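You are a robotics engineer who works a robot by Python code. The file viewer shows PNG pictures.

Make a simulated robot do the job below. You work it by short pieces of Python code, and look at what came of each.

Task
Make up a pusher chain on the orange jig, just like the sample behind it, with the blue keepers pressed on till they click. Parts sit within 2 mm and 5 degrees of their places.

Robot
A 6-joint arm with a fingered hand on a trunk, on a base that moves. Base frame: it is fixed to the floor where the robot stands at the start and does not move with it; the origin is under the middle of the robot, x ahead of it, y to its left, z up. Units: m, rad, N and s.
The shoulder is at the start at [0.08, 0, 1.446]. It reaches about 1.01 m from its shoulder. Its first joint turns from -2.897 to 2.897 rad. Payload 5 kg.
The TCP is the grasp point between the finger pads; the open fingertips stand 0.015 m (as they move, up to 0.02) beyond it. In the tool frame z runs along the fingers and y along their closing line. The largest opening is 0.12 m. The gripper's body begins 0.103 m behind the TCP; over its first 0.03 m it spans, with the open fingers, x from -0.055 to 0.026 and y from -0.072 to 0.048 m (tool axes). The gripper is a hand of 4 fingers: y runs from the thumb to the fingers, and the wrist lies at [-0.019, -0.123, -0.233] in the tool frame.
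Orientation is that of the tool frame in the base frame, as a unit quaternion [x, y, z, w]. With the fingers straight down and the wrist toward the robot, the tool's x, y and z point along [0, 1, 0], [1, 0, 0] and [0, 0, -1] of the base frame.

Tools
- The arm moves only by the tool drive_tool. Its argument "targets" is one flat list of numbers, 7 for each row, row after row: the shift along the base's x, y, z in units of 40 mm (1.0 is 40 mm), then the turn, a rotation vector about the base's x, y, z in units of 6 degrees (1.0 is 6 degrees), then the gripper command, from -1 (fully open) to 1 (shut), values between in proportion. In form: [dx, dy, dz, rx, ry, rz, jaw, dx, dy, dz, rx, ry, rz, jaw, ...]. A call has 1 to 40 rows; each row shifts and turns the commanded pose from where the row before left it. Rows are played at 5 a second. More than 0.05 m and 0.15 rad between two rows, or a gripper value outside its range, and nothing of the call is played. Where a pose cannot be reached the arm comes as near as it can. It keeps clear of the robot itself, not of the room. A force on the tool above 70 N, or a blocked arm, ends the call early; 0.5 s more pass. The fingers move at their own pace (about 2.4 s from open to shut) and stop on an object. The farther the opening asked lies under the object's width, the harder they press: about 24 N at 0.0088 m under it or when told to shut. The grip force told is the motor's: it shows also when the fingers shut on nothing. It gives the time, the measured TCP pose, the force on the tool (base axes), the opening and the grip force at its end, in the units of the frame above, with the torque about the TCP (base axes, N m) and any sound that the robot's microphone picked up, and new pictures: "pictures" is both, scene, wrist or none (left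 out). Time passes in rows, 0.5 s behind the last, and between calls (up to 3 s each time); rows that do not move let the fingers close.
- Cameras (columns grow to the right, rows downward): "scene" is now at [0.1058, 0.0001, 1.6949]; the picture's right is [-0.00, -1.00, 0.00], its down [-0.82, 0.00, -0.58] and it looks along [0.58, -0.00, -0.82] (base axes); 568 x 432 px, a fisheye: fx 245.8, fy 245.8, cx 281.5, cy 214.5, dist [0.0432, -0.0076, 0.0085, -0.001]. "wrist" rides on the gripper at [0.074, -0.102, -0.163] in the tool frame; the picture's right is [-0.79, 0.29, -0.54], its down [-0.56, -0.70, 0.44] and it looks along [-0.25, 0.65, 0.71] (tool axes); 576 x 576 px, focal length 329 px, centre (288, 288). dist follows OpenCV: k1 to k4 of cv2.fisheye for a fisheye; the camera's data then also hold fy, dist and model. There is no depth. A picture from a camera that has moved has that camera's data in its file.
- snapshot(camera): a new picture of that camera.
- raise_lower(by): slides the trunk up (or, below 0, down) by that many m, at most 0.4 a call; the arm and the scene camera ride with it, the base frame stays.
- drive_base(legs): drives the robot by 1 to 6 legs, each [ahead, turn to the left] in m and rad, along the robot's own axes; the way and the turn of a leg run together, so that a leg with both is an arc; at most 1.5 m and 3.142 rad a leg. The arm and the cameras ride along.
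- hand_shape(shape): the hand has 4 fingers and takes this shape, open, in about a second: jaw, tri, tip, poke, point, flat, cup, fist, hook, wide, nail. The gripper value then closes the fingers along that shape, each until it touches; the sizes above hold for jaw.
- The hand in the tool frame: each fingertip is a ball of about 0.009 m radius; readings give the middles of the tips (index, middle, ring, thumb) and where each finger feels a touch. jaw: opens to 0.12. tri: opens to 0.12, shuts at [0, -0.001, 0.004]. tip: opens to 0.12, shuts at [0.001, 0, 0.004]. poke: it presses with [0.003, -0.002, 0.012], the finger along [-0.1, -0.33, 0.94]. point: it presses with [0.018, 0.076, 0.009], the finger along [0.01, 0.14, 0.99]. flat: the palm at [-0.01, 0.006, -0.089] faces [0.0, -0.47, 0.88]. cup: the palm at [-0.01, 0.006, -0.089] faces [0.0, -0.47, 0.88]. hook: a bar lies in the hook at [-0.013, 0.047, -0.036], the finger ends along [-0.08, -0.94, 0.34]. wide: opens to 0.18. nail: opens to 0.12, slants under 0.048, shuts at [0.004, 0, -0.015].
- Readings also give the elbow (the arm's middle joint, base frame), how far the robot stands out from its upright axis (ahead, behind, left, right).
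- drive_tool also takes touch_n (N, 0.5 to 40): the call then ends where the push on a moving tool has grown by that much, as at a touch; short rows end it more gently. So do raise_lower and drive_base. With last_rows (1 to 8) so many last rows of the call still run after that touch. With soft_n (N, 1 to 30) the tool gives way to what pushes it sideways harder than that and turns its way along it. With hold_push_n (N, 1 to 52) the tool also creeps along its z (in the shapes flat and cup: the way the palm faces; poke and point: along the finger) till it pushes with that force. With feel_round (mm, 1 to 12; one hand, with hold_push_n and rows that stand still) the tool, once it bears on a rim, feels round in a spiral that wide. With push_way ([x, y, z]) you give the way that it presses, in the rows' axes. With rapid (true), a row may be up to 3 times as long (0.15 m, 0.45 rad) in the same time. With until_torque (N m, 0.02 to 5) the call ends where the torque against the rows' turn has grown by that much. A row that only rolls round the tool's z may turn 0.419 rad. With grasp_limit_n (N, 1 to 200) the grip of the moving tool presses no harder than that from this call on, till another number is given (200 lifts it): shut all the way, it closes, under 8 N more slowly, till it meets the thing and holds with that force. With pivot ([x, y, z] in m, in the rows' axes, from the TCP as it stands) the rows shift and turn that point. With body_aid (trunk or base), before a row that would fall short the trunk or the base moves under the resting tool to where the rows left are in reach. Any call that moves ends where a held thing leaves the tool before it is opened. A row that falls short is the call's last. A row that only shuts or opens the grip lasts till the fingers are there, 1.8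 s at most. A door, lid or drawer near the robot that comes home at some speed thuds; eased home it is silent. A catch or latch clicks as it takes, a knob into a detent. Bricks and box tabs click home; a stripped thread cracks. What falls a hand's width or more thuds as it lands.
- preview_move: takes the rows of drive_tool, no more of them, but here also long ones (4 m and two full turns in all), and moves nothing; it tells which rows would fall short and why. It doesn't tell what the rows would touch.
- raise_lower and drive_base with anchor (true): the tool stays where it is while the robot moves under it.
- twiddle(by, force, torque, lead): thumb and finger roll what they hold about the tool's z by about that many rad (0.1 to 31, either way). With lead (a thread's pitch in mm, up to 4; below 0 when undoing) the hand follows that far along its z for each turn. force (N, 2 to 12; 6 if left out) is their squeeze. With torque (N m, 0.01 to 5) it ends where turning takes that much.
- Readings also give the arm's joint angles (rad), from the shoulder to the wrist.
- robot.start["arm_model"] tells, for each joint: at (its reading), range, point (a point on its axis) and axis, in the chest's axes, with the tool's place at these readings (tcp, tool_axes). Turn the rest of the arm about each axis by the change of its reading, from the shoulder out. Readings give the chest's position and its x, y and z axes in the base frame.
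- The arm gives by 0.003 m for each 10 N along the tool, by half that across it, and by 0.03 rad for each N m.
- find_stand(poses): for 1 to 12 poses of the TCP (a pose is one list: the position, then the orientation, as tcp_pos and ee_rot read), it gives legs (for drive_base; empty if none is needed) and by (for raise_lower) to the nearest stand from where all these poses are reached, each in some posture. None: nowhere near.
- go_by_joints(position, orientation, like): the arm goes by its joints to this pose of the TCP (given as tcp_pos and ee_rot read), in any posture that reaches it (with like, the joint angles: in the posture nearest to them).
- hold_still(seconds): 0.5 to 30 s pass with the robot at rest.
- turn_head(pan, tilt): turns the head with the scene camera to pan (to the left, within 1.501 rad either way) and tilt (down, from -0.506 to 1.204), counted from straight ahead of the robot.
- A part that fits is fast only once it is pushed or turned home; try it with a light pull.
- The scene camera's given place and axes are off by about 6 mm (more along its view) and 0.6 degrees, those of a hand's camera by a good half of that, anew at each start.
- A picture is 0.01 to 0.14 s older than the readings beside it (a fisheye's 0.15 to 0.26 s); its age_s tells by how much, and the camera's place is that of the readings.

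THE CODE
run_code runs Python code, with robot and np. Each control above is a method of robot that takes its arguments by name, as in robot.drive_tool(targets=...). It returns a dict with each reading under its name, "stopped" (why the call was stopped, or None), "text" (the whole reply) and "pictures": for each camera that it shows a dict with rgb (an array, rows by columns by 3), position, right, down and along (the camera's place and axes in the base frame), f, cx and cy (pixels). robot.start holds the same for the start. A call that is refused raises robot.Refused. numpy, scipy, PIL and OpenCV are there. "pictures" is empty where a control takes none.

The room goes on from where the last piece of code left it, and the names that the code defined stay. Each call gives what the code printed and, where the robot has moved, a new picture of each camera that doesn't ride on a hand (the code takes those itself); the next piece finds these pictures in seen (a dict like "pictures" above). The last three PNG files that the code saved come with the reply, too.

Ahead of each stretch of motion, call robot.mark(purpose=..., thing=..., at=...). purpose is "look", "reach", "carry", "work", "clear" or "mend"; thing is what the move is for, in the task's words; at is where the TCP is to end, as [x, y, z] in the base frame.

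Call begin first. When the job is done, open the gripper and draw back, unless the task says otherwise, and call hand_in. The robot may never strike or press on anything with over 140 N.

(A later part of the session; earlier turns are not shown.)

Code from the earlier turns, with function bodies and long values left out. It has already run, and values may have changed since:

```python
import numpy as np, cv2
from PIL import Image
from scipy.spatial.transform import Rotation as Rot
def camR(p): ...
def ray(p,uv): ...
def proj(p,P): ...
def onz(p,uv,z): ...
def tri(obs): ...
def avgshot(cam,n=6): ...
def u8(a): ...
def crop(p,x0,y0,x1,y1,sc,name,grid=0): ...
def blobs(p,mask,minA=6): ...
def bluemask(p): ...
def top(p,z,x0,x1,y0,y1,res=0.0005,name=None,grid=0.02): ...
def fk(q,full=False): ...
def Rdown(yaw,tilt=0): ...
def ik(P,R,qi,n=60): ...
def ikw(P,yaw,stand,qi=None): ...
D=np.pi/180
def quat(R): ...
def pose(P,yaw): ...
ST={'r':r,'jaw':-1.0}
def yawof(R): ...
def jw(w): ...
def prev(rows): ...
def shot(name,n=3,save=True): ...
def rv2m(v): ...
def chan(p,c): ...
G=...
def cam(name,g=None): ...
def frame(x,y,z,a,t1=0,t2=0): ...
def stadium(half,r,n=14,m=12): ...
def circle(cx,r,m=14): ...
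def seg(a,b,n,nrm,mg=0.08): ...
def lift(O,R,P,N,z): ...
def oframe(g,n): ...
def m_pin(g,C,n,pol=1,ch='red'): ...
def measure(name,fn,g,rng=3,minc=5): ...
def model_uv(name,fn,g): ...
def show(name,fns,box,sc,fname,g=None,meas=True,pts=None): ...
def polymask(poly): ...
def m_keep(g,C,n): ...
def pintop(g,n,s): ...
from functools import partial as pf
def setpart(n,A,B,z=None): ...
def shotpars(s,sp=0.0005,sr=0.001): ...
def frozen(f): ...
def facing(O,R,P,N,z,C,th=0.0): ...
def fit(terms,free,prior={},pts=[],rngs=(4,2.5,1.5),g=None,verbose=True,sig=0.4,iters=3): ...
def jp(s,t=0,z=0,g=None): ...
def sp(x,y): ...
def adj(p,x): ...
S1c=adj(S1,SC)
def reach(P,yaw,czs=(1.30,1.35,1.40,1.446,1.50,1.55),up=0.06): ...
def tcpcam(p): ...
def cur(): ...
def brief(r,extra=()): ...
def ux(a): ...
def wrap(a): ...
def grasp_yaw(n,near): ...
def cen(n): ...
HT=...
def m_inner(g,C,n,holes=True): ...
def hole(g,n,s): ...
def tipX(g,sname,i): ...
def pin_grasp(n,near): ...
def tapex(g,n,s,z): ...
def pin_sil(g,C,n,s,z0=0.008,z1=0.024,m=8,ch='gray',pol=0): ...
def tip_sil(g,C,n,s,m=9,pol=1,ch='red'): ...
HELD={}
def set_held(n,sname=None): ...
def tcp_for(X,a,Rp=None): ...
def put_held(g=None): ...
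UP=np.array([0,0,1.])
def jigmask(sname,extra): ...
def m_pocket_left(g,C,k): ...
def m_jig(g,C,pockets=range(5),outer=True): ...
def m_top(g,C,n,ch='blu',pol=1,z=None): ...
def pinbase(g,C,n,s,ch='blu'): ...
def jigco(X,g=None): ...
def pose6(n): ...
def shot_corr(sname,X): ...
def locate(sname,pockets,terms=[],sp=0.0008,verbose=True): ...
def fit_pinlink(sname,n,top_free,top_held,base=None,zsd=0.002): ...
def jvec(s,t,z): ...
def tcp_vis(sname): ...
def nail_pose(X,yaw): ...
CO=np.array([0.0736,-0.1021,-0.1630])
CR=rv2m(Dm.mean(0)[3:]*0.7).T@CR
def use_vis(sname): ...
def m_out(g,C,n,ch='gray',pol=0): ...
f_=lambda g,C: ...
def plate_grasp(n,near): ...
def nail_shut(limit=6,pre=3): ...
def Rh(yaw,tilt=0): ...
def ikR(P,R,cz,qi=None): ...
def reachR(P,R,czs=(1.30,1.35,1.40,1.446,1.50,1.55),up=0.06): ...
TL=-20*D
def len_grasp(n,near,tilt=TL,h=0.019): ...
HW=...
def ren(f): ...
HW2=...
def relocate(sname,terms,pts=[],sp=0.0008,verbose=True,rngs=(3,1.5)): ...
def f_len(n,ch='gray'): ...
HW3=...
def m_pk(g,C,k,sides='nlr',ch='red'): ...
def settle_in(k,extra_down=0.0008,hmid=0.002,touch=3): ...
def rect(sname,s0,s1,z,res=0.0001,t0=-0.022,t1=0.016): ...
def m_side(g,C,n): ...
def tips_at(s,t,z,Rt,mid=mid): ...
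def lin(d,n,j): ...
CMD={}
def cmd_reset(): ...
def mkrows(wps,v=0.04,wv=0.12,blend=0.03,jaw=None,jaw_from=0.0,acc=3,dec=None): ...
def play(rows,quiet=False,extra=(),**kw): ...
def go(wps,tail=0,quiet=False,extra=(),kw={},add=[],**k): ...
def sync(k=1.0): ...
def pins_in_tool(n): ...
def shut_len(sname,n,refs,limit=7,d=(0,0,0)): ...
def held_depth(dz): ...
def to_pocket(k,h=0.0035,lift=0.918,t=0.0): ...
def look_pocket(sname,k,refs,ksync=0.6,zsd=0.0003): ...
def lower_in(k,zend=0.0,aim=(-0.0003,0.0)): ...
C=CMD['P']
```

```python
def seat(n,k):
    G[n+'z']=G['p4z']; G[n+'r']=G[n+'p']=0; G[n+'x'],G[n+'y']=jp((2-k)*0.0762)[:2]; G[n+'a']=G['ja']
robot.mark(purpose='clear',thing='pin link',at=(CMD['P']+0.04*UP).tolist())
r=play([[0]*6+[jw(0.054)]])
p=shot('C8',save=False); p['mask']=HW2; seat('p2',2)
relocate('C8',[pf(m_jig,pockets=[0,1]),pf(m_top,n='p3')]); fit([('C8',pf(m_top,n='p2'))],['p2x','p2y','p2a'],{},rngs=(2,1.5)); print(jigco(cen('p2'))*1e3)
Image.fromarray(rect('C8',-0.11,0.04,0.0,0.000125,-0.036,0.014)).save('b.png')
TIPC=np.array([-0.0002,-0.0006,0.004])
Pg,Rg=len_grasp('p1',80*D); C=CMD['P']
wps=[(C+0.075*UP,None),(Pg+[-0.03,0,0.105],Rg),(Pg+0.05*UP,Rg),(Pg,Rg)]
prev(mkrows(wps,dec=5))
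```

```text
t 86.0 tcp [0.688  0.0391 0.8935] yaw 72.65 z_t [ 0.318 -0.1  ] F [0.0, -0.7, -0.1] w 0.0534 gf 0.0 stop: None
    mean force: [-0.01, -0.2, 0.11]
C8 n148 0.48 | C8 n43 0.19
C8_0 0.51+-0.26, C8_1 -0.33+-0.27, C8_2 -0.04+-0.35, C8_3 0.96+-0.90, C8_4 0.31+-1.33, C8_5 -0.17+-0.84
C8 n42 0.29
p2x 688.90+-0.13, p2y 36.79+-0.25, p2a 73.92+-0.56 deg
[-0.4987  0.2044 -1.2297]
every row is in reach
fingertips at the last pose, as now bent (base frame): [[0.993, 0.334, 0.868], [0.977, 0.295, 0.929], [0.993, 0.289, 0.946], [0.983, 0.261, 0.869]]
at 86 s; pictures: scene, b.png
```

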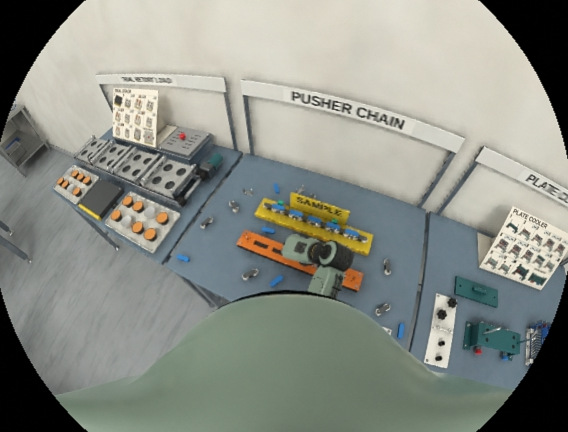

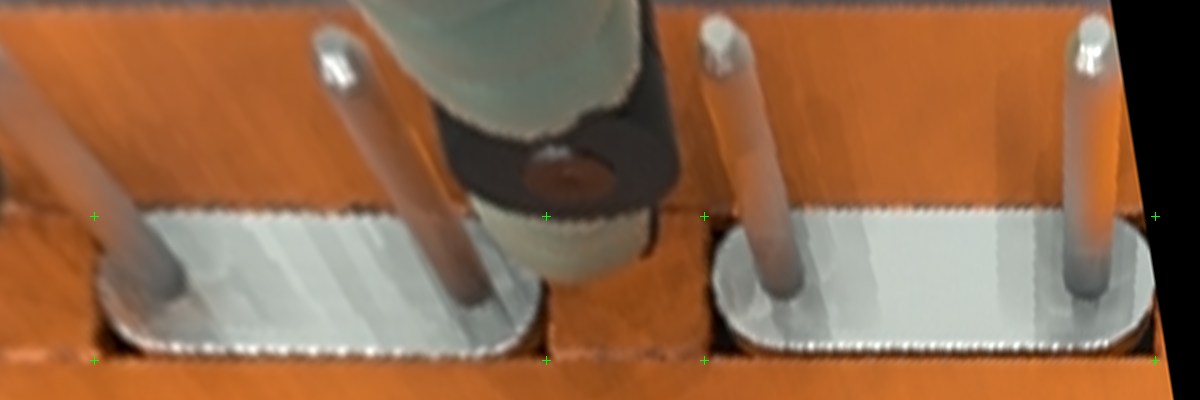

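```python
robot.mark(purpose='reach',thing='pin link',at=Pg.tolist())
r=go(wps,dec=5,tail=2,extra=('fingertips','joint a','chest pos'))
p=shot('D1'); p['mask']=HW2
relocate('D1',[pf(m_top,n='p1',ch='gray'),pf(m_inner,n='i1'),pf(m_inner,n='i2',holes=False)],rngs=(4,2.5,1.5)); sync(0.5)
fit([('D1',f_len('p1'))],['p1x','p1y','p1a'],{},rngs=(3,2,1.5)); o=pins_in_tool('p1')
show('D1',[f_len('p1')],(200,290,350,450),5,'a.png',pts=[pintop(G,'p1',1),pintop(G,'p1',-1),tipX(G,'D1',0),tipX(G,'D1',3)]);
```

```text
t 90.1 tcp [0.9859 0.2991 0.872 ] yaw 82.63 z_t [ 0.339 -0.047] F [0.1, -0.1, 0.5] w 0.0535 gf 0.0 stop: None
    mean force: [-0.02, 0.48, -0.33]
    fingertips: [[-0.0001, 0.0358, 0.0044], [-0.0119, -0.0042, -0.0548], [-0.0331, -0.008, -0.0665], [-0.0001, -0.0365, 0.0035]]
    joint angles: [-0.094, 0.763, 0.0, 0.688, 0.586, -0.974, -1.531]
    chest position: [0.2086, 0.0161, 1.4458]
D1 n38 0.51 | D1 n67 0.28 | D1 n24 0.28
D1_0 -0.73+-0.24, D1_1 0.02+-0.21, D1_2 0.61+-0.26, D1_3 0.37+-1.20, D1_4 0.13+-1.09, D1_5 -0.60+-1.04
   seen - commanded (mm, mrad) [-0.9  1.3 -0.4] [-2.5  0.8 -1.4]
D1 n49 0.29
p1x 987.45+-0.13, p1y 296.57+-0.19, p1a 82.14+-0.47 deg
pins at the pinch line: x, y, height [[-1.4, 16.9, 19.0], [-1.1, -21.2, 19.0]]
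at 90 s; pictures: scene, w.png, a.png
```

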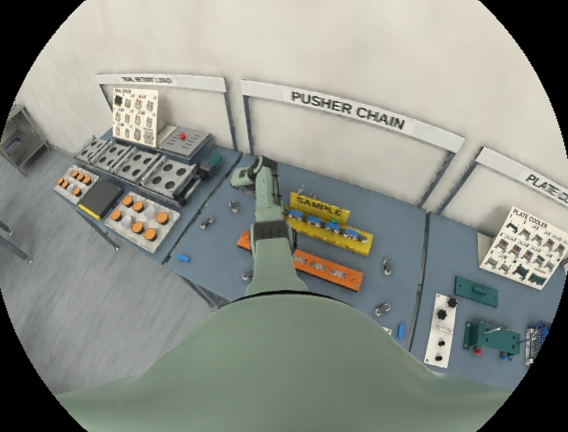

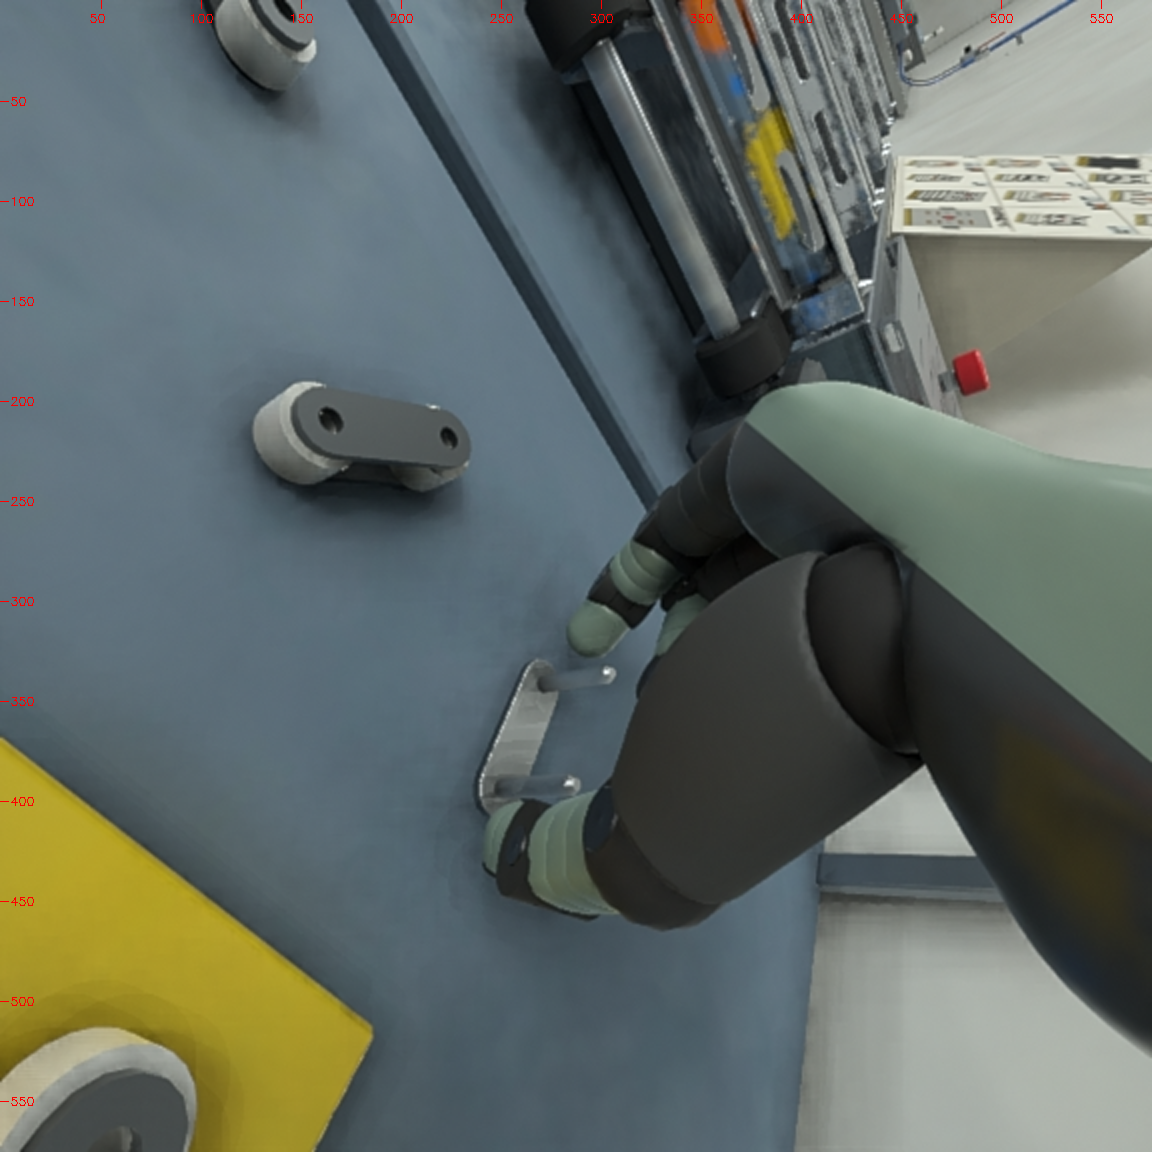

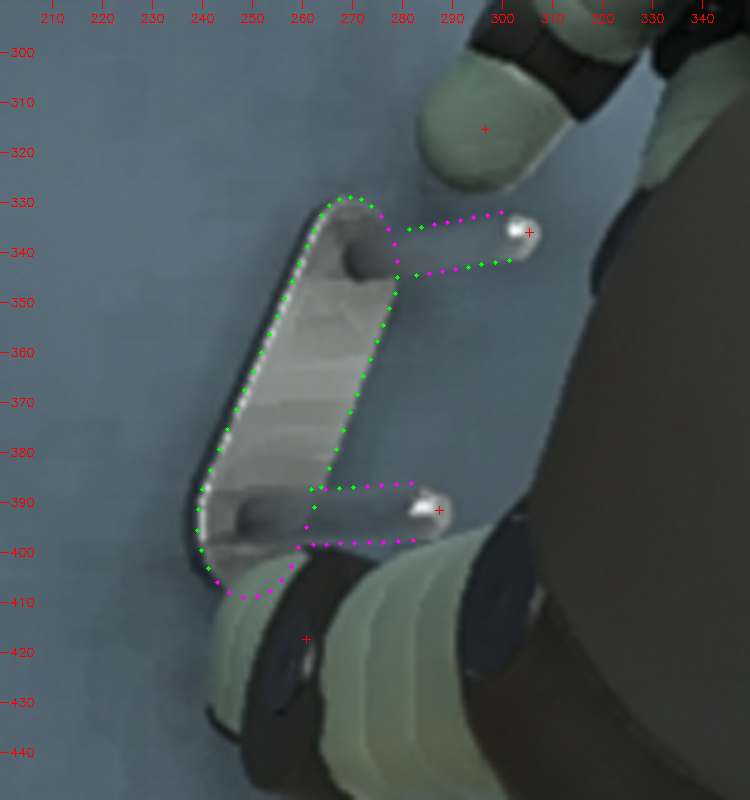

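```python
def centring(o,k=0.75):
    P,R=cur(); m=o.mean(0); hx=R.apply([1,0,0]); hx[2]=0; hx/=np.linalg.norm(hx)
    return k*((m[0]+0.0003)/np.cos(TL)*hx+(m[1]+0.0005)*R.apply([0,1,0]))
shut_len('D2','p1',[pf(m_inner,n='i1'),pf(m_inner,n='i2',holes=False)],limit=5,d=centring(o))
```

```text
t 91.4 tcp [0.9853 0.2978 0.8725] yaw 82.59 z_t [ 0.337 -0.046] F [-0.6, -0.2, 0.6] w 0.0399 gf 5.0 stop: None
    fingertips: [[0.0015, 0.0284, 0.0056], [-0.0118, -0.0046, -0.0586], [-0.0335, -0.0075, -0.0682], [-0.0002, -0.0311, 0.0032]]
    touch: [[0.0024, 0.0209, 0.0047], -, -, [0.0009, -0.0226, 0.0024]]
D2 n73 0.37 | D2 n23 0.23
D2_0 0.38+-0.27, D2_1 -0.37+-0.24, D2_2 -0.86+-0.34, D2_3 -0.81+-1.27, D2_4 -0.26+-1.31, D2_5 -1.53+-1.11
   seen - commanded (mm, mrad) [-0.4  0.1 -1.2] [-1.5  1.4 -2.2]
D2 n51 0.28
p1x 985.70+-0.16, p1y 296.02+-0.22, p1z 850.30+-0.10, p1a 82.46+-0.44 deg, p1r -0.65+-0.68 deg, p1p 0.01+-0.27 deg
[ 0.0072 -0.0011  0.02  ]
pins at the pinch line: x, y, height [[1.7, 17.9, 16.9], [1.7, -20.2, 17.0]]
at 91 s; pictures: scene, a.png
```

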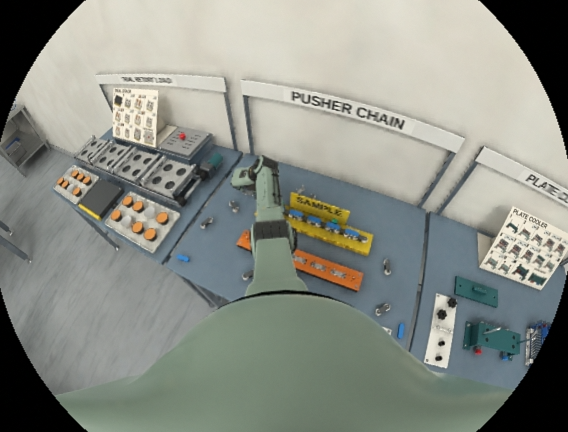

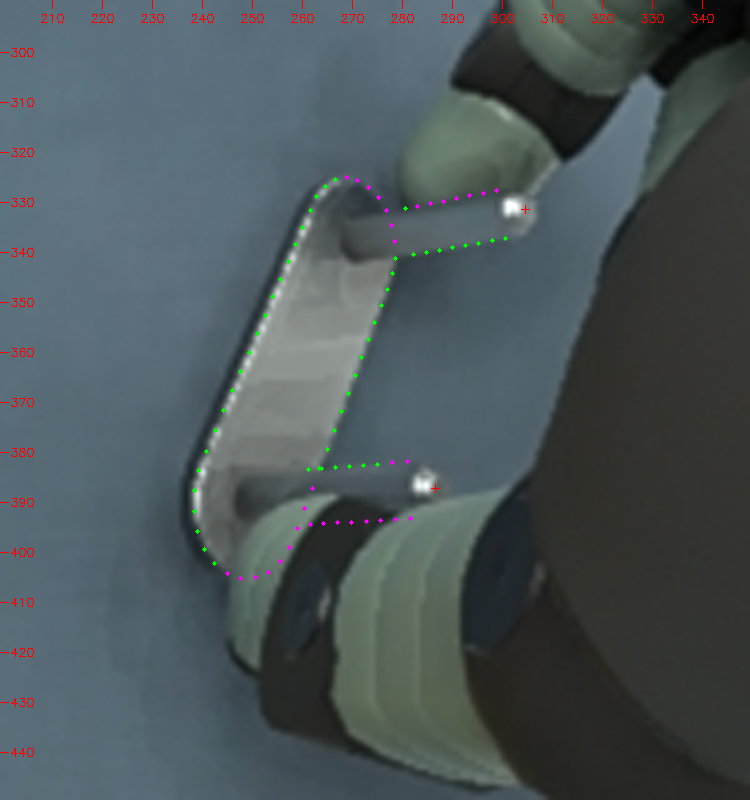

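```python
held_depth(cur()[0][2]-CMD['P'][2]); print(HELD['t'])
wps=to_pocket(1,lift=0.925); C=CMD['P']
wps=[(C+[-0.003,0,0.06],None),(np.array([0.90,0.27,0.965]),None),(wps[1][0]+[0.03,0.03,0.008],wps[1][1]),(wps[2][0]+0.03*UP,wps[2][1]),wps[2]]
r=go(wps,v=0.035,blend=0.035,dec=5,tail=2,extra=('fingertips',))
look_pocket('D3',1,['p2'])
```

```text
[ 0.0069 -0.0005  0.021 ]
t 95.6 tcp [0.7085 0.1107 0.8979] yaw 75.08 z_t [ 0.322 -0.09 ] F [0.4, 0.1, -1.1] w 0.0368 gf 5.3 stop: None
    mean force: [0.24, 0.49, -0.15]
    fingertips: [[-0.0001, 0.0277, 0.0048], [-0.0109, -0.0029, -0.0669], [-0.0333, -0.0059, -0.0764], [-0.0008, -0.0301, 0.0039]]
    touch: [[0.0021, 0.0219, 0.0047], -, -, [0.0014, -0.0217, 0.0032]]
D3 n97 0.52 | D3 n5 1.10 | D3 n48 0.33
D3_0 0.19+-0.25, D3_1 -0.76+-0.27, D3_2 0.15+-0.33, D3_3 0.92+-1.00, D3_4 0.54+-1.34, D3_5 -0.81+-0.93
   seen - commanded (mm, mrad) [ 0.2 -1.5 -0. ] [-1.7 -4.  -1.8]
by hand [74.74 -0.65  3.48]
D3 n47 0.16
p1x 709.05+-0.32, p1y 109.52+-0.24, p1z 875.96+-0.30, p1a 76.39+-0.59 deg, p1r -1.65+-0.96 deg, p1p -0.37+-0.52 deg
seen: off the pocket middle [-1.24 -0.54  3.5 ] angle 1.3
at 96 s; pictures: scene, b.png, a.png
```

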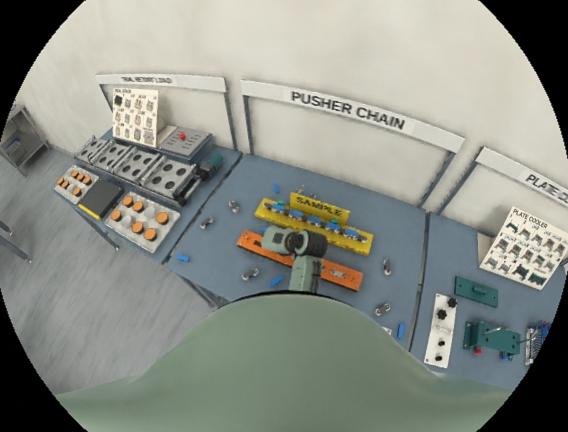

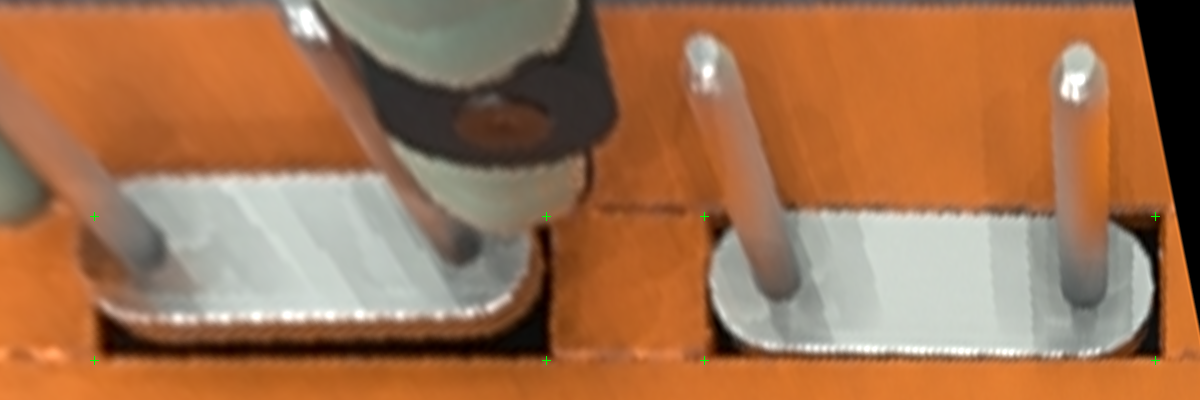

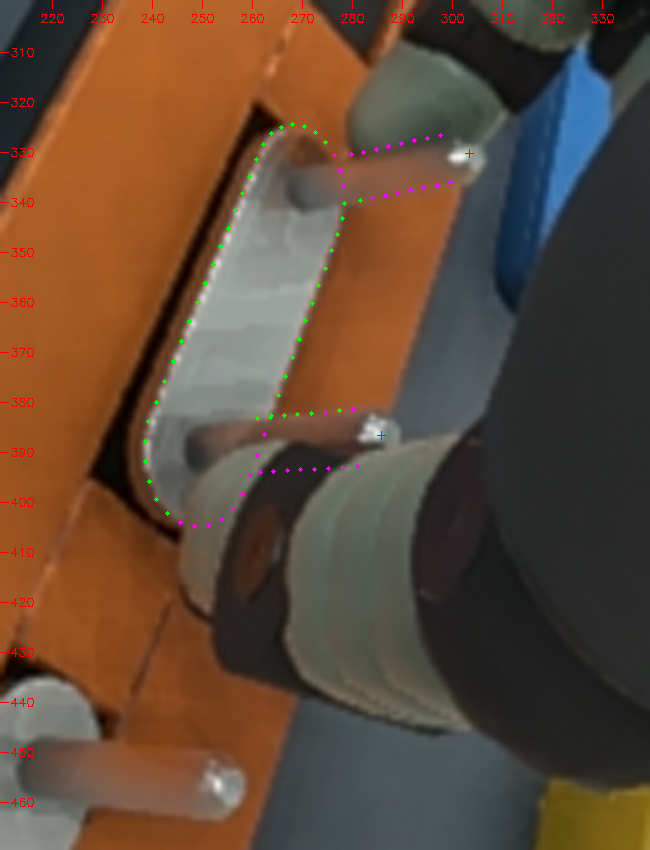

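```python
r=lower_in(1,zend=0.0003,aim=(-0.0005,0.0))
look_pocket('D4',1,['p2'],ksync=0.3,zsd=0.0005)
```

```text
t 96.7 tcp [0.7094 0.1109 0.8947] yaw 73.85 z_t [ 0.318 -0.097] F [-0.1, -0.2, -0.5] w 0.0368 gf 4.8 stop: None
    fingertips: [[-0.0001, 0.0277, 0.0048], [-0.0109, -0.0029, -0.0669], [-0.0333, -0.0059, -0.0764], [-0.0008, -0.0301, 0.0039]]
    touch: [[0.0023, 0.0223, 0.0053], -, -, [0.0008, -0.0217, 0.0032]]
D4 n99 0.55 | D4 n4 1.52 | D4 n48 0.36
D4_0 -0.22+-0.24, D4_1 -0.48+-0.28, D4_2 0.85+-0.32, D4_3 1.85+-0.99, D4_4 0.14+-1.34, D4_5 -0.94+-0.94
   seen - commanded (mm, mrad) [ 0.8 -0.3  0.8] [0.5 0.5 0.3]
by hand [75.64 -0.85  1.07]
D4 n49 0.18
p1x 709.51+-0.49, p1y 110.13+-0.29, p1z 873.55+-0.49, p1a 75.44+-0.63 deg, p1r -1.65+-0.97 deg, p1p -0.85+-0.57 deg
seen: off the pocket middle [-0.52 -0.83  1.09] angle 0.4
at 97 s; pictures: scene, b.png, a.png
```

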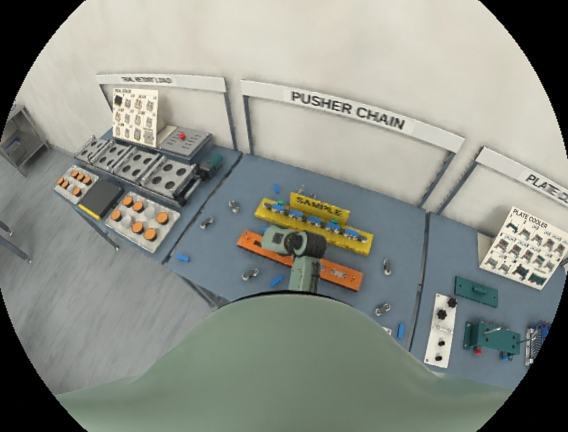

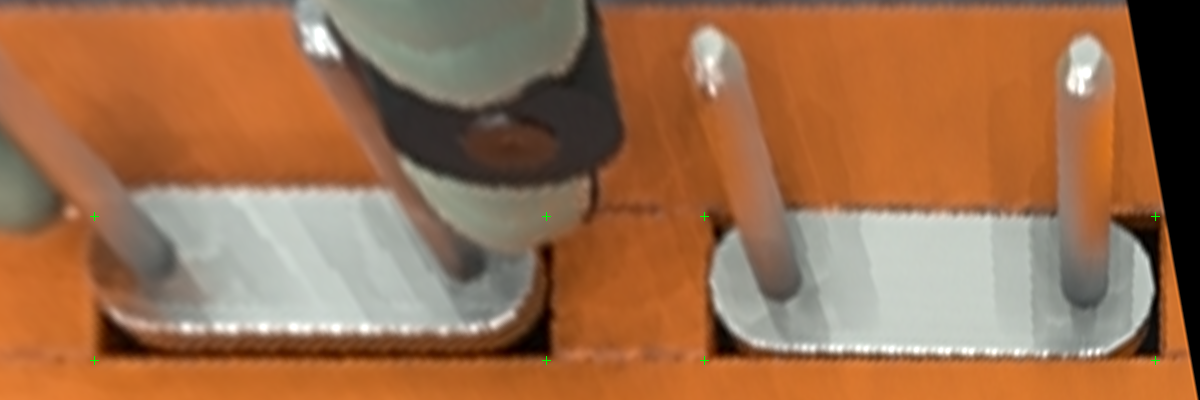

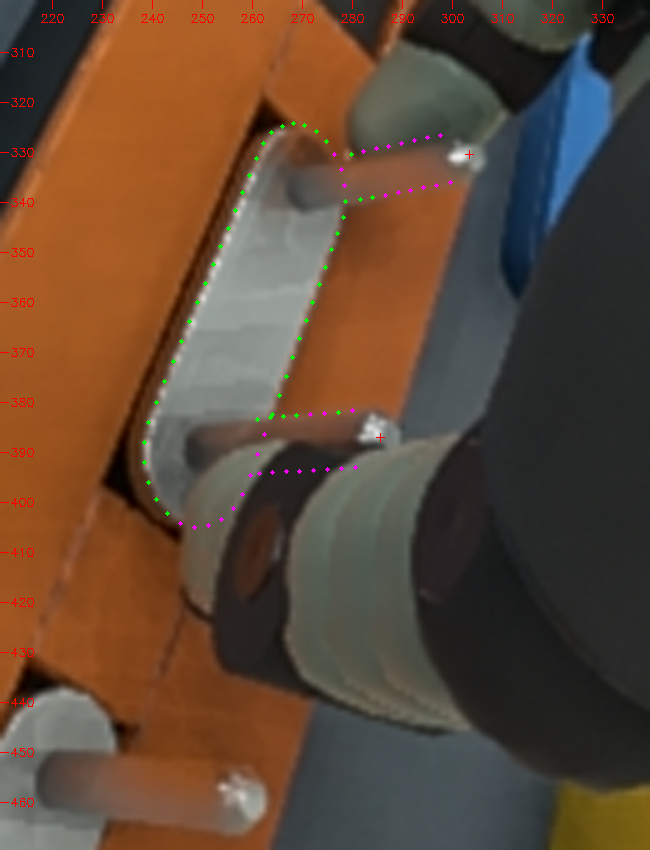

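```python
C=CMD['P']
r=go([(C+jvec(0,0.0006,0),None),(C+jvec(0,0.0006,-0.0016),None)],v=0.001,acc=1,blend=0.0002,tail=1,extra=('fingertips',))
look_pocket('D5',1,['p2'],ksync=0.3,zsd=0.0005)
```

```text
t 97.5 tcp [0.7089 0.1106 0.8948] yaw 73.74 z_t [ 0.32  -0.096] F [1.1, -0.5, 2.2] w 0.0368 gf 5.1 stop: None
    fingertips: [[-0.0001, 0.0277, 0.0048], [-0.0109, -0.0029, -0.0669], [-0.0333, -0.0059, -0.0764], [-0.0008, -0.0301, 0.0039]]
    touch: [[0.0021, 0.0219, 0.0051], -, -, [0.0007, -0.0228, 0.003]]
D5 n96 0.49 | D5 n4 1.90 | D5 n48 0.27
D5_0 -0.53+-0.24, D5_1 -0.37+-0.28, D5_2 -0.10+-0.33, D5_3 0.91+-0.99, D5_4 1.13+-1.34, D5_5 0.09+-0.95
   seen - commanded (mm, mrad) [ 0.1 -0.5  1. ] [ 0.6 -0.6 -0.3]
by hand [75.28  0.13 -0.01]
D5 n52 0.25
p1x 708.44+-0.50, p1y 109.87+-0.31, p1z 872.45+-0.49, p1a 76.31+-0.56 deg, p1r 1.03+-0.90 deg, p1p -1.75+-0.54 deg
seen: off the pocket middle [-1.05  0.14 -0.01] angle 1.2
at 98 s; pictures: scene, b.png, a.png
```

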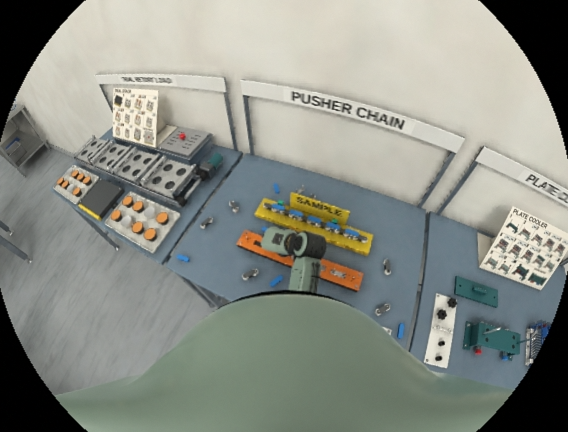

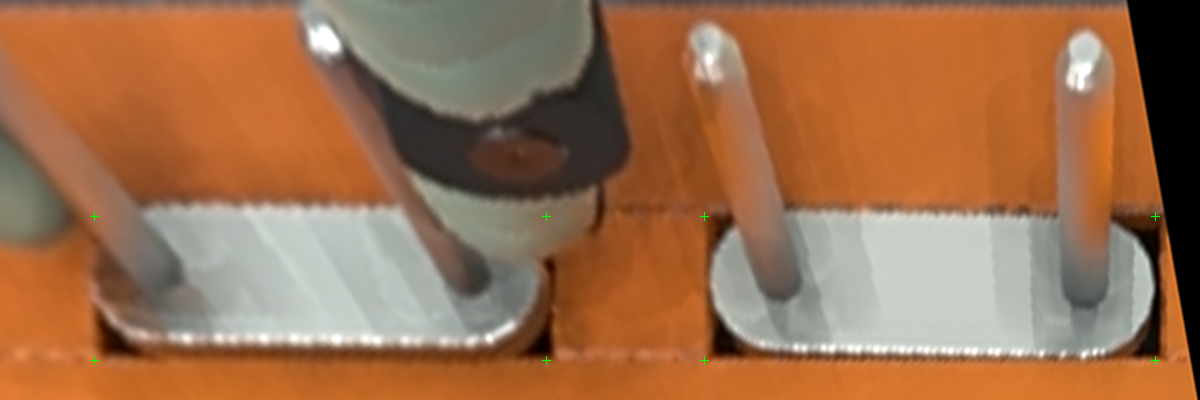

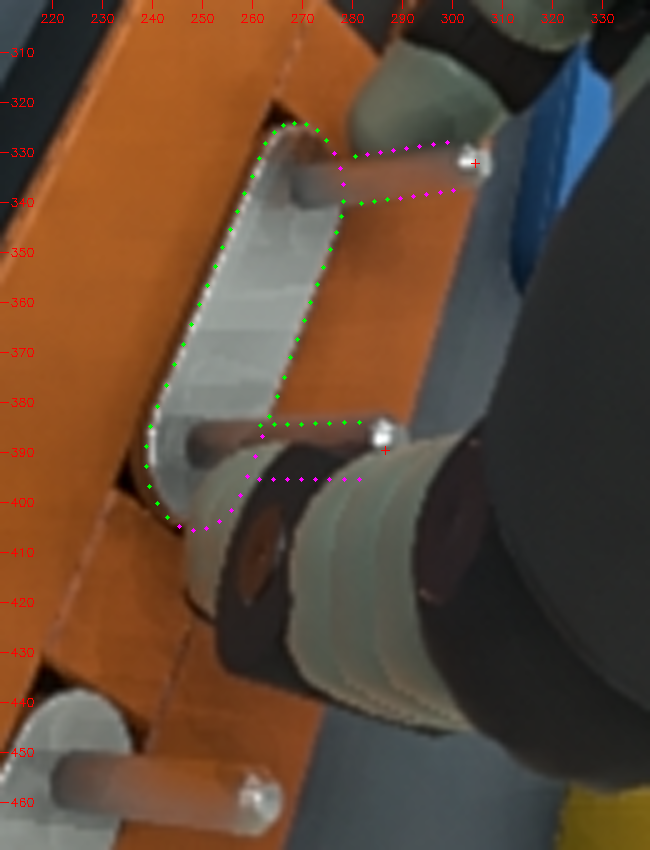

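```python
C=CMD['P']
r=go([(C+jvec(0,0,0.0022),None),(C+jvec(0,-0.0009,0.0022),None),(C+jvec(0,-0.0009,0.0002),None)],v=0.0009,acc=1,blend=0.0002,tail=1,extra=('fingertips',))
look_pocket('D6',1,['p2'],ksync=0.3,zsd=0.0005)
```

```text
t 99.0 tcp [0.7095 0.1126 0.8942] yaw 73.81 z_t [ 0.321 -0.097] F [0.8, -0.6, 2.6] w 0.0368 gf 4.9 stop: None
    fingertips: [[-0.0001, 0.0277, 0.0048], [-0.0109, -0.0029, -0.0669], [-0.0333, -0.0059, -0.0764], [-0.0008, -0.0301, 0.0039]]
    touch: [[0.0016, 0.0218, 0.0055], -, -, [0.0014, -0.0232, 0.0036]]
D6 n94 0.47 | D6 n5 0.24 | D6 n41 0.46
D6_0 -0.04+-0.27, D6_1 -0.68+-0.30, D6_2 -0.76+-0.36, D6_3 1.30+-1.00, D6_4 0.99+-1.35, D6_5 -0.55+-0.96
   seen - commanded (mm, mrad) [ 0.4  1.5 -0.6] [-0.7 -1.6  0.2]
by hand [77.   -0.65 -1.17]
D6 n51 0.16
p1x 708.97+-0.49, p1y 111.95+-0.28, p1z 871.24+-0.48, p1a 76.50+-0.59 deg, p1r 4.17+-0.83 deg, p1p -2.37+-0.56 deg
seen: off the pocket middle [ 1.1   0.16 -1.22] angle 1.4
at 99 s; pictures: scene, b.png, a.png
```

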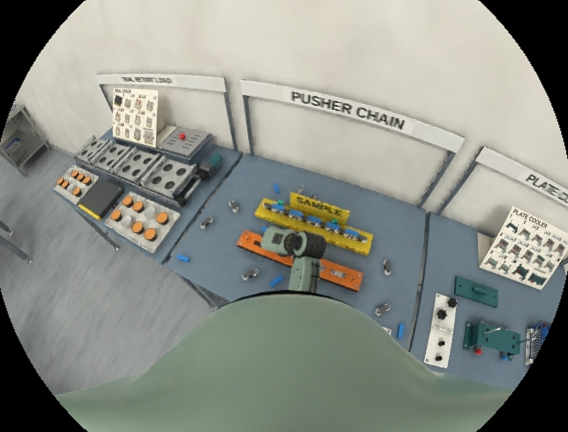

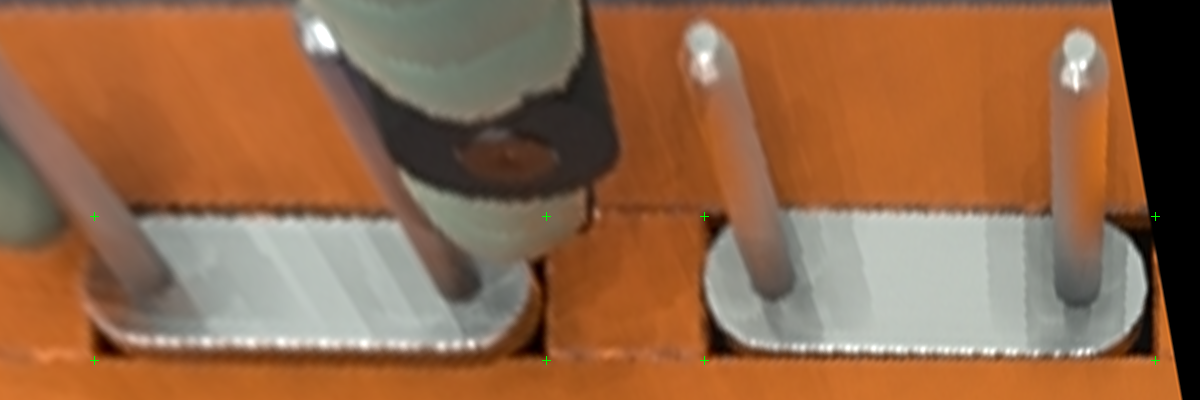

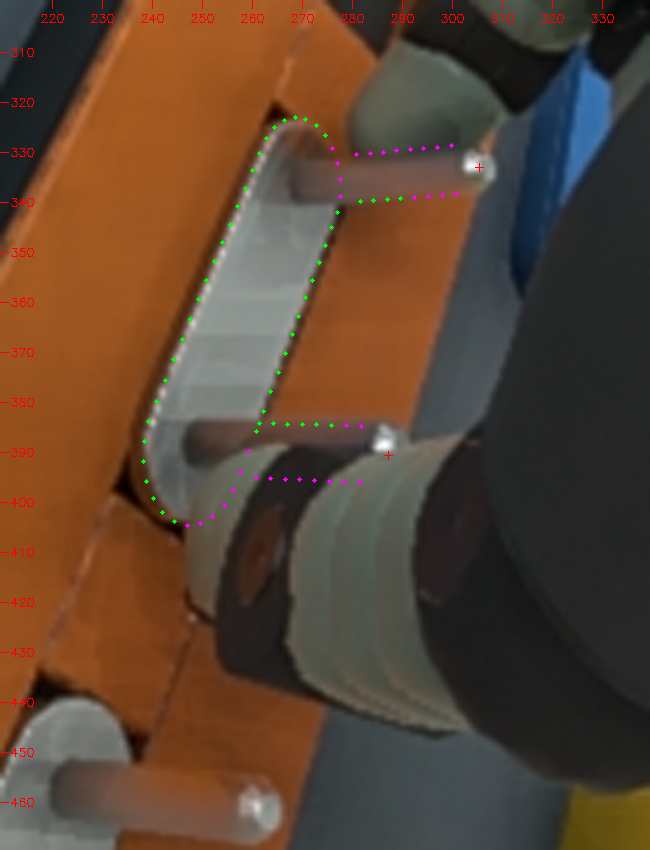

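```python
def push_pins(s0,tend=0.009,zt=0.0145):
    Rt=Rh(G['ja']-3.3*D,TL); mid=np.array([0.0008,-0.0010,0.0047]); j=jw(0.021)
    robot.mark(purpose='mend',thing='pin link',at=tips_at(s0,tend,zt,Rt,mid).tolist())
    rows=[[0]*6+[jw(0.054)]]; ST['jaw']=jw(0.054)
    rows+=mkrows([(tips_at(s0,0.019,zt+0.002,Rt,mid),Rt)],v=0.01,acc=2)
    rows+=[[0]*6+[j]]+lin(jvec(0,-0.005,-0.002),2,j)+lin(jvec(0,tend-0.014,0),4,j)+[[0]*6+[j]]+lin(jvec(0,0.004,0.001),2,j)+lin(jvec(0,0.006,0.012),2,j)
    return play(rows)
r=push_pins(0.0762)
p=shot('D7',save=False); p['mask']=HT
relocate('D7',[pf(m_jig,pockets=[0]),pf(m_top,n='p2')]); sync(0.5)
Image.fromarray(rect('D7',0.0762-0.11,0.0762+0.04,0.0,0.000125,-0.036,0.014)).save('b.png')
```

```text
t 105.1 tcp [0.6904 0.1178 0.9033] yaw 71.90 z_t [ 0.324 -0.107] F [-0.2, -0.7, -0.7] w 0.0202 gf 0.0 stop: None
D7 n79 0.60 | D7 n43 0.25
D7_0 0.61+-0.31, D7_1 -1.08+-0.33, D7_2 0.14+-0.38, D7_3 1.07+-1.01, D7_4 0.34+-1.34, D7_5 -0.80+-1.06
   seen - commanded (mm, mrad) [ 1.  -0.2 -1.2] [0.2 1.9 1. ]
at 105 s; pictures: scene, b.png
```

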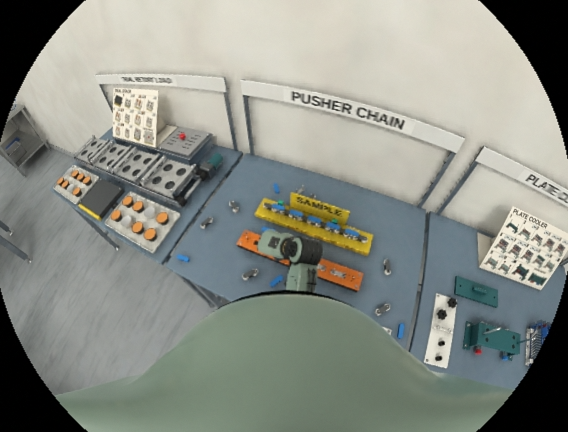

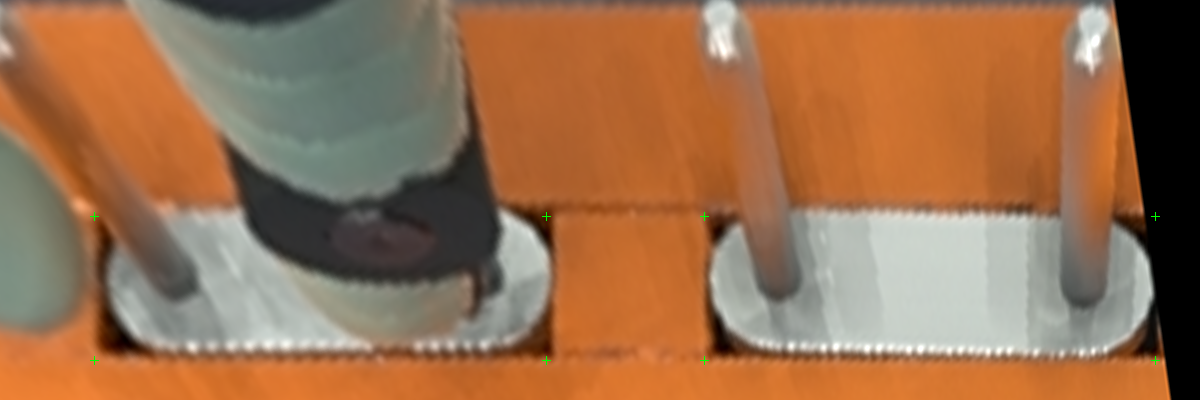

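```python
seat('p1',1); fit([('D7',pf(m_top,n='p1'))],['p1x','p1y','p1a'],{},rngs=(2,1.5)); print(jigco(cen('p1'))*1e3)
X1,e=tri([(cam('L2'),(173.5,162)),(S1c,(291,191.75))]); print(X1,e,jigco(X1))
X2,e=tri([(cam('A3'),(292,75)),(S1c,(349.25,210.5))]); print(X2,e,jigco(X2))
print(jigco(cen('p5')),jigco(cen('i6')),jigco(cen('k1')))
print(onz(cam('L2'),(216,170),G['zb']+G['HP']))
for tl in (0,-10,-20):
    print(tl,'p5',reachR((G['p5x'],G['p5y'],0.873),Rh(-33*D,tl*D),czs=(1.35,1.38,1.40,1.42,1.446),up=0.11),' pocket0',reachR(jp(0.1524,0,0.02),Rh(G['ja'],tl*D),czs=(1.35,1.38,1.40,1.42,1.446)))
```

```text
D7 n30 0.18
p1x 708.69+-0.17, p1y 109.28+-0.21, p1a 75.32+-0.60 deg
[74.6462 -0.2525 -1.2297]
[0.9289 0.0982 0.9572] [array([-0.23, -0.21]), array([0.05, 0.02])] [ 0.1207 -0.2158  0.0847]
[ 0.8698 -0.1329  0.9579] [array([-1.71, -1.65]), array([0.43, 0.23])] [-0.1179 -0.2183  0.0855]
[ 0.1157 -0.3146 -0.0222] [ 0.0506 -0.2957 -0.0222] [ 0.2196 -0.2919 -0.0222]
[1.0389 0.056  0.8811]
0 p5  1.35: 0.45 1.38: 0.51 1.40: 0.55 1.42: 0.59 1.45: 0.65  pocket0  1.35: 0.00 1.38: 0.07 1.40: 0.11 1.42: 0.16 1.45: 0.22
-10 p5  1.35: 0.41 1.38: 0.47 1.40: 0.51 1.42: 0.55 1.45: 0.54  pocket0  1.35: 0.09 1.38: 0.17 1.40: 0.22 1.42: 0.27 1.45: 0.33
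-20 p5  1.35: 0.40 1.38: 0.46 1.40: 0.38 1.42:----- 1.45:-----  pocket0  1.35: 0.21 1.38: 0.29 1.40: 0.35 1.42: 0.41 1.45: 0.47
at 105 s; pictures: none, as the robot has not moved
```

```python
TL=-10*D
A=onz(cam('L2'),(216,170),G['zb']+G['HP']); G['p5x'],G['p5y']=(A-0.01905*ux(G['p5a']))[:2]
Pg,Rg=len_grasp('p5',-33*D,tilt=TL); C=CMD['P']
robot.mark(purpose='reach',thing='pin link',at=Pg.tolist())
wps=[(C+[0.0,0.01,0.07],Rh(65*D,-17*D)),(np.array([0.88,0.13,1.0]),Rh(0,TL)),(np.r_[Pg[:2],0.995],Rg),(Pg+0.035*UP,Rg)]
prev(mkrows(wps,dec=4))
r=go(wps,dec=4,jaw=jw(0.056),jaw_from=0.2,extra=('joint a',))
p=shot('E1'); p['mask']=HW
show('E1',[pf(m_top,n='p5',ch='gray')],(180,290,350,450),6,'a.png',pts=[pintop(G,'p5',1),pintop(G,'p5',-1)]);
```

```text
every row is in reach
fingertips at the last pose, as now bent (base frame): [[1.04, 0.056, 0.903], [1.02, 0.068, 0.965], [1.005, 0.054, 0.979], [1.006, 0.078, 0.904]]
t 109.9 tcp [1.024  0.0658 0.9101] yaw -32.94 z_t [-0.092 -0.145] F [0.4, 0.1, 0.9] w 0.0547 gf 0.1 stop: None
    joint angles: [-0.035, 0.792, 0.0, 0.757, -0.585, -1.204, 0.824]
at 110 s; pictures: scene, w.png, a.png
```

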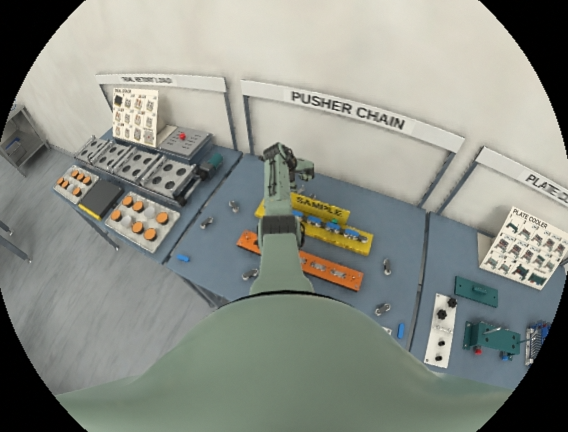

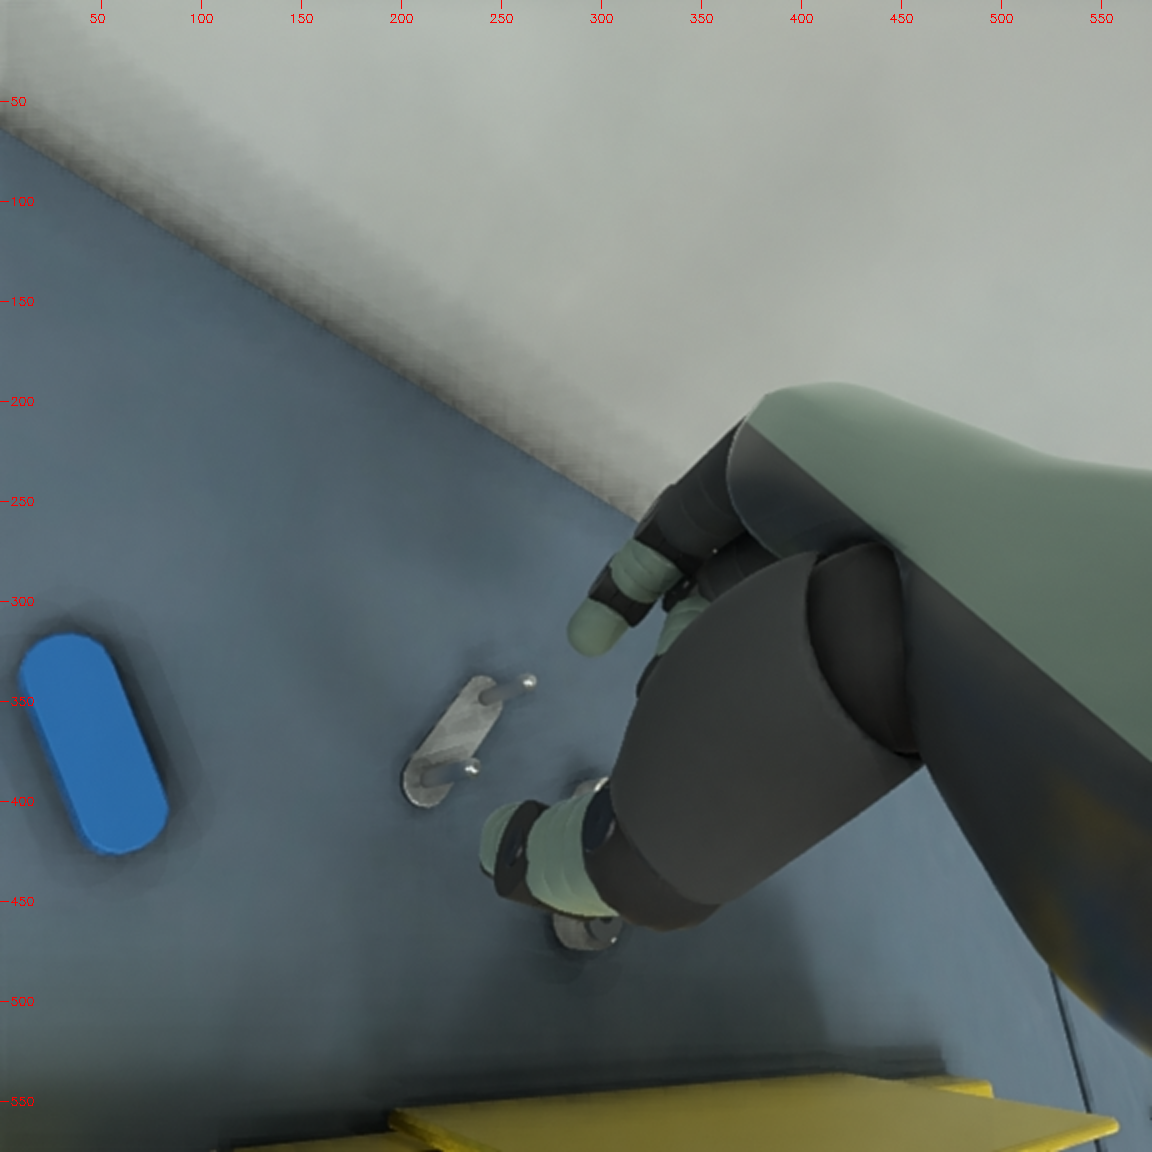

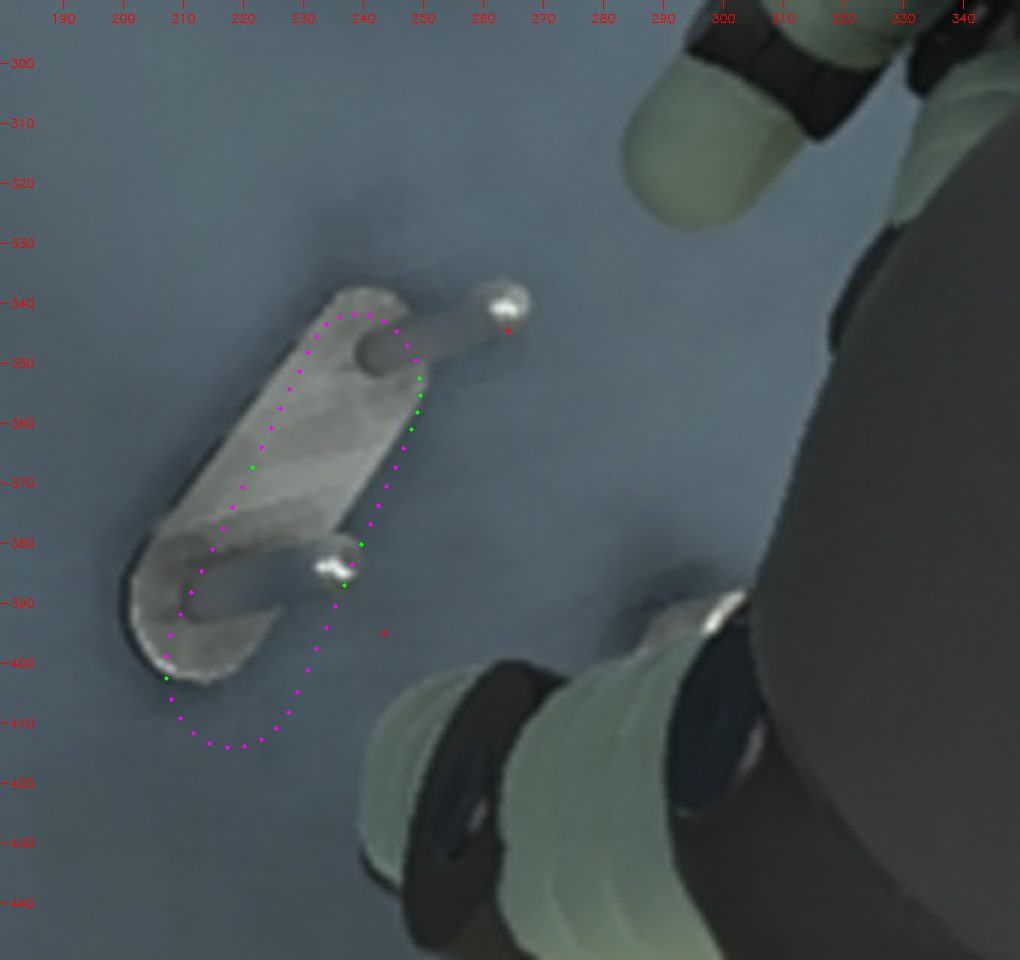

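```python
relocate('E1',[pf(m_keep,n='k1')],sp=0.0005); sync(0.5)
c=cam('E1'); zt=G['zb']+G['HP']; setpart('p5',onz(c,(236.3,383),zt),onz(c,(264.3,339.6),zt))
fit([('E1',f_len('p5'))],['p5x','p5y','p5a'],{},rngs=(3,2,1.5))
zi=G['zb']+0.010; A=onz(c,(294,463),zi); B=onz(c,(297,401),zi); print('i6 ends',A,B)
Pg,Rg=len_grasp('p5',-40*D,tilt=TL)
wps=[(Pg+0.02*UP,Rg),(Pg,Rg)]; prev(mkrows(wps,v=0.012,wv=0.08,acc=2))
r=go(wps,v=0.012,wv=0.08,acc=2,blend=0.008,tail=2,jaw=jw(0.052),extra=('fingertips',))
p=shot('E2'); p['mask']=HW2
relocate('E2',[pf(m_top,n='p5',ch='gray'),pf(m_keep,n='k1')],sp=0.0005); sync(0.5)
fit([('E2',f_len('p5'))],['p5x','p5y','p5a'],{},rngs=(3,2,1.5)); o=pins_in_tool('p5')
show('E2',[f_len('p5')],(200,290,350,450),5,'a.png',pts=[pintop(G,'p5',1),pintop(G,'p5',-1)]);
```

```text
E1 n52 0.80
E1_0 -0.13+-0.28, E1_1 0.02+-0.27, E1_2 -0.80+-0.41, E1_3 0.01+-1.29, E1_4 0.44+-1.29, E1_5 0.12+-1.42
   seen - commanded (mm, mrad) [-0.1 -0.9  1.1] [ 0.3 -1.8  1.3]
E1 n55 0.18
p5x 1027.90+-0.13, p5y 68.06+-0.15, p5a -43.09+-0.37 deg
i6 ends [0.959  0.0236 0.8603] [1.0002 0.0124 0.8603]
would fall short: row 4, 5 (row 4: the arm is stretched; short by 0.011 m and 0.017 rad; the last pose is in reach with the trunk moved by -0.05 m; with body_aid the robot looks for a place from which the rows are in reach)
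fingertips at the last pose, as now bent (base frame): [[1.055, 0.043, 0.868], [1.025, 0.071, 0.93], [1.008, 0.059, 0.943], [1.0, 0.095, 0.869]]
t 111.2 tcp [1.0272 0.0704 0.8899] yaw -42.95 z_t [-0.116 -0.126] F [-0.2, 0.3, 0.5] w 0.052 gf 0.1 stop: None
    fingertips: [[-0.0006, 0.0357, 0.0039], [-0.0117, -0.004, -0.0561], [-0.0328, -0.0073, -0.0646], [-0.0005, -0.0359, 0.0039]]
    out of reach, approached as far as the arm can: row 4 (row 4: the arm is stretched; short by 0.013 m and 0.0 rad)
E2 n46 0.26 | E2 n32 0.31
E2_0 -0.26+-0.26, E2_1 -0.73+-0.23, E2_2 0.84+-0.30, E2_3 -2.73+-1.22, E2_4 0.44+-1.32, E2_5 0.07+-1.11
   seen - commanded (mm, mrad) [-2.1  1.  17.9] [-1.5 -1.9  2.6]
E2 n56 0.25
p5x 1027.79+-0.12, p5y 68.36+-0.15, p5a -43.15+-0.38 deg
pins at the pinch line: x, y, height [[0.6, 20.4, 36.8], [0.7, -17.7, 36.7]]
at 111 s; pictures: scene, w.png, a.png
```

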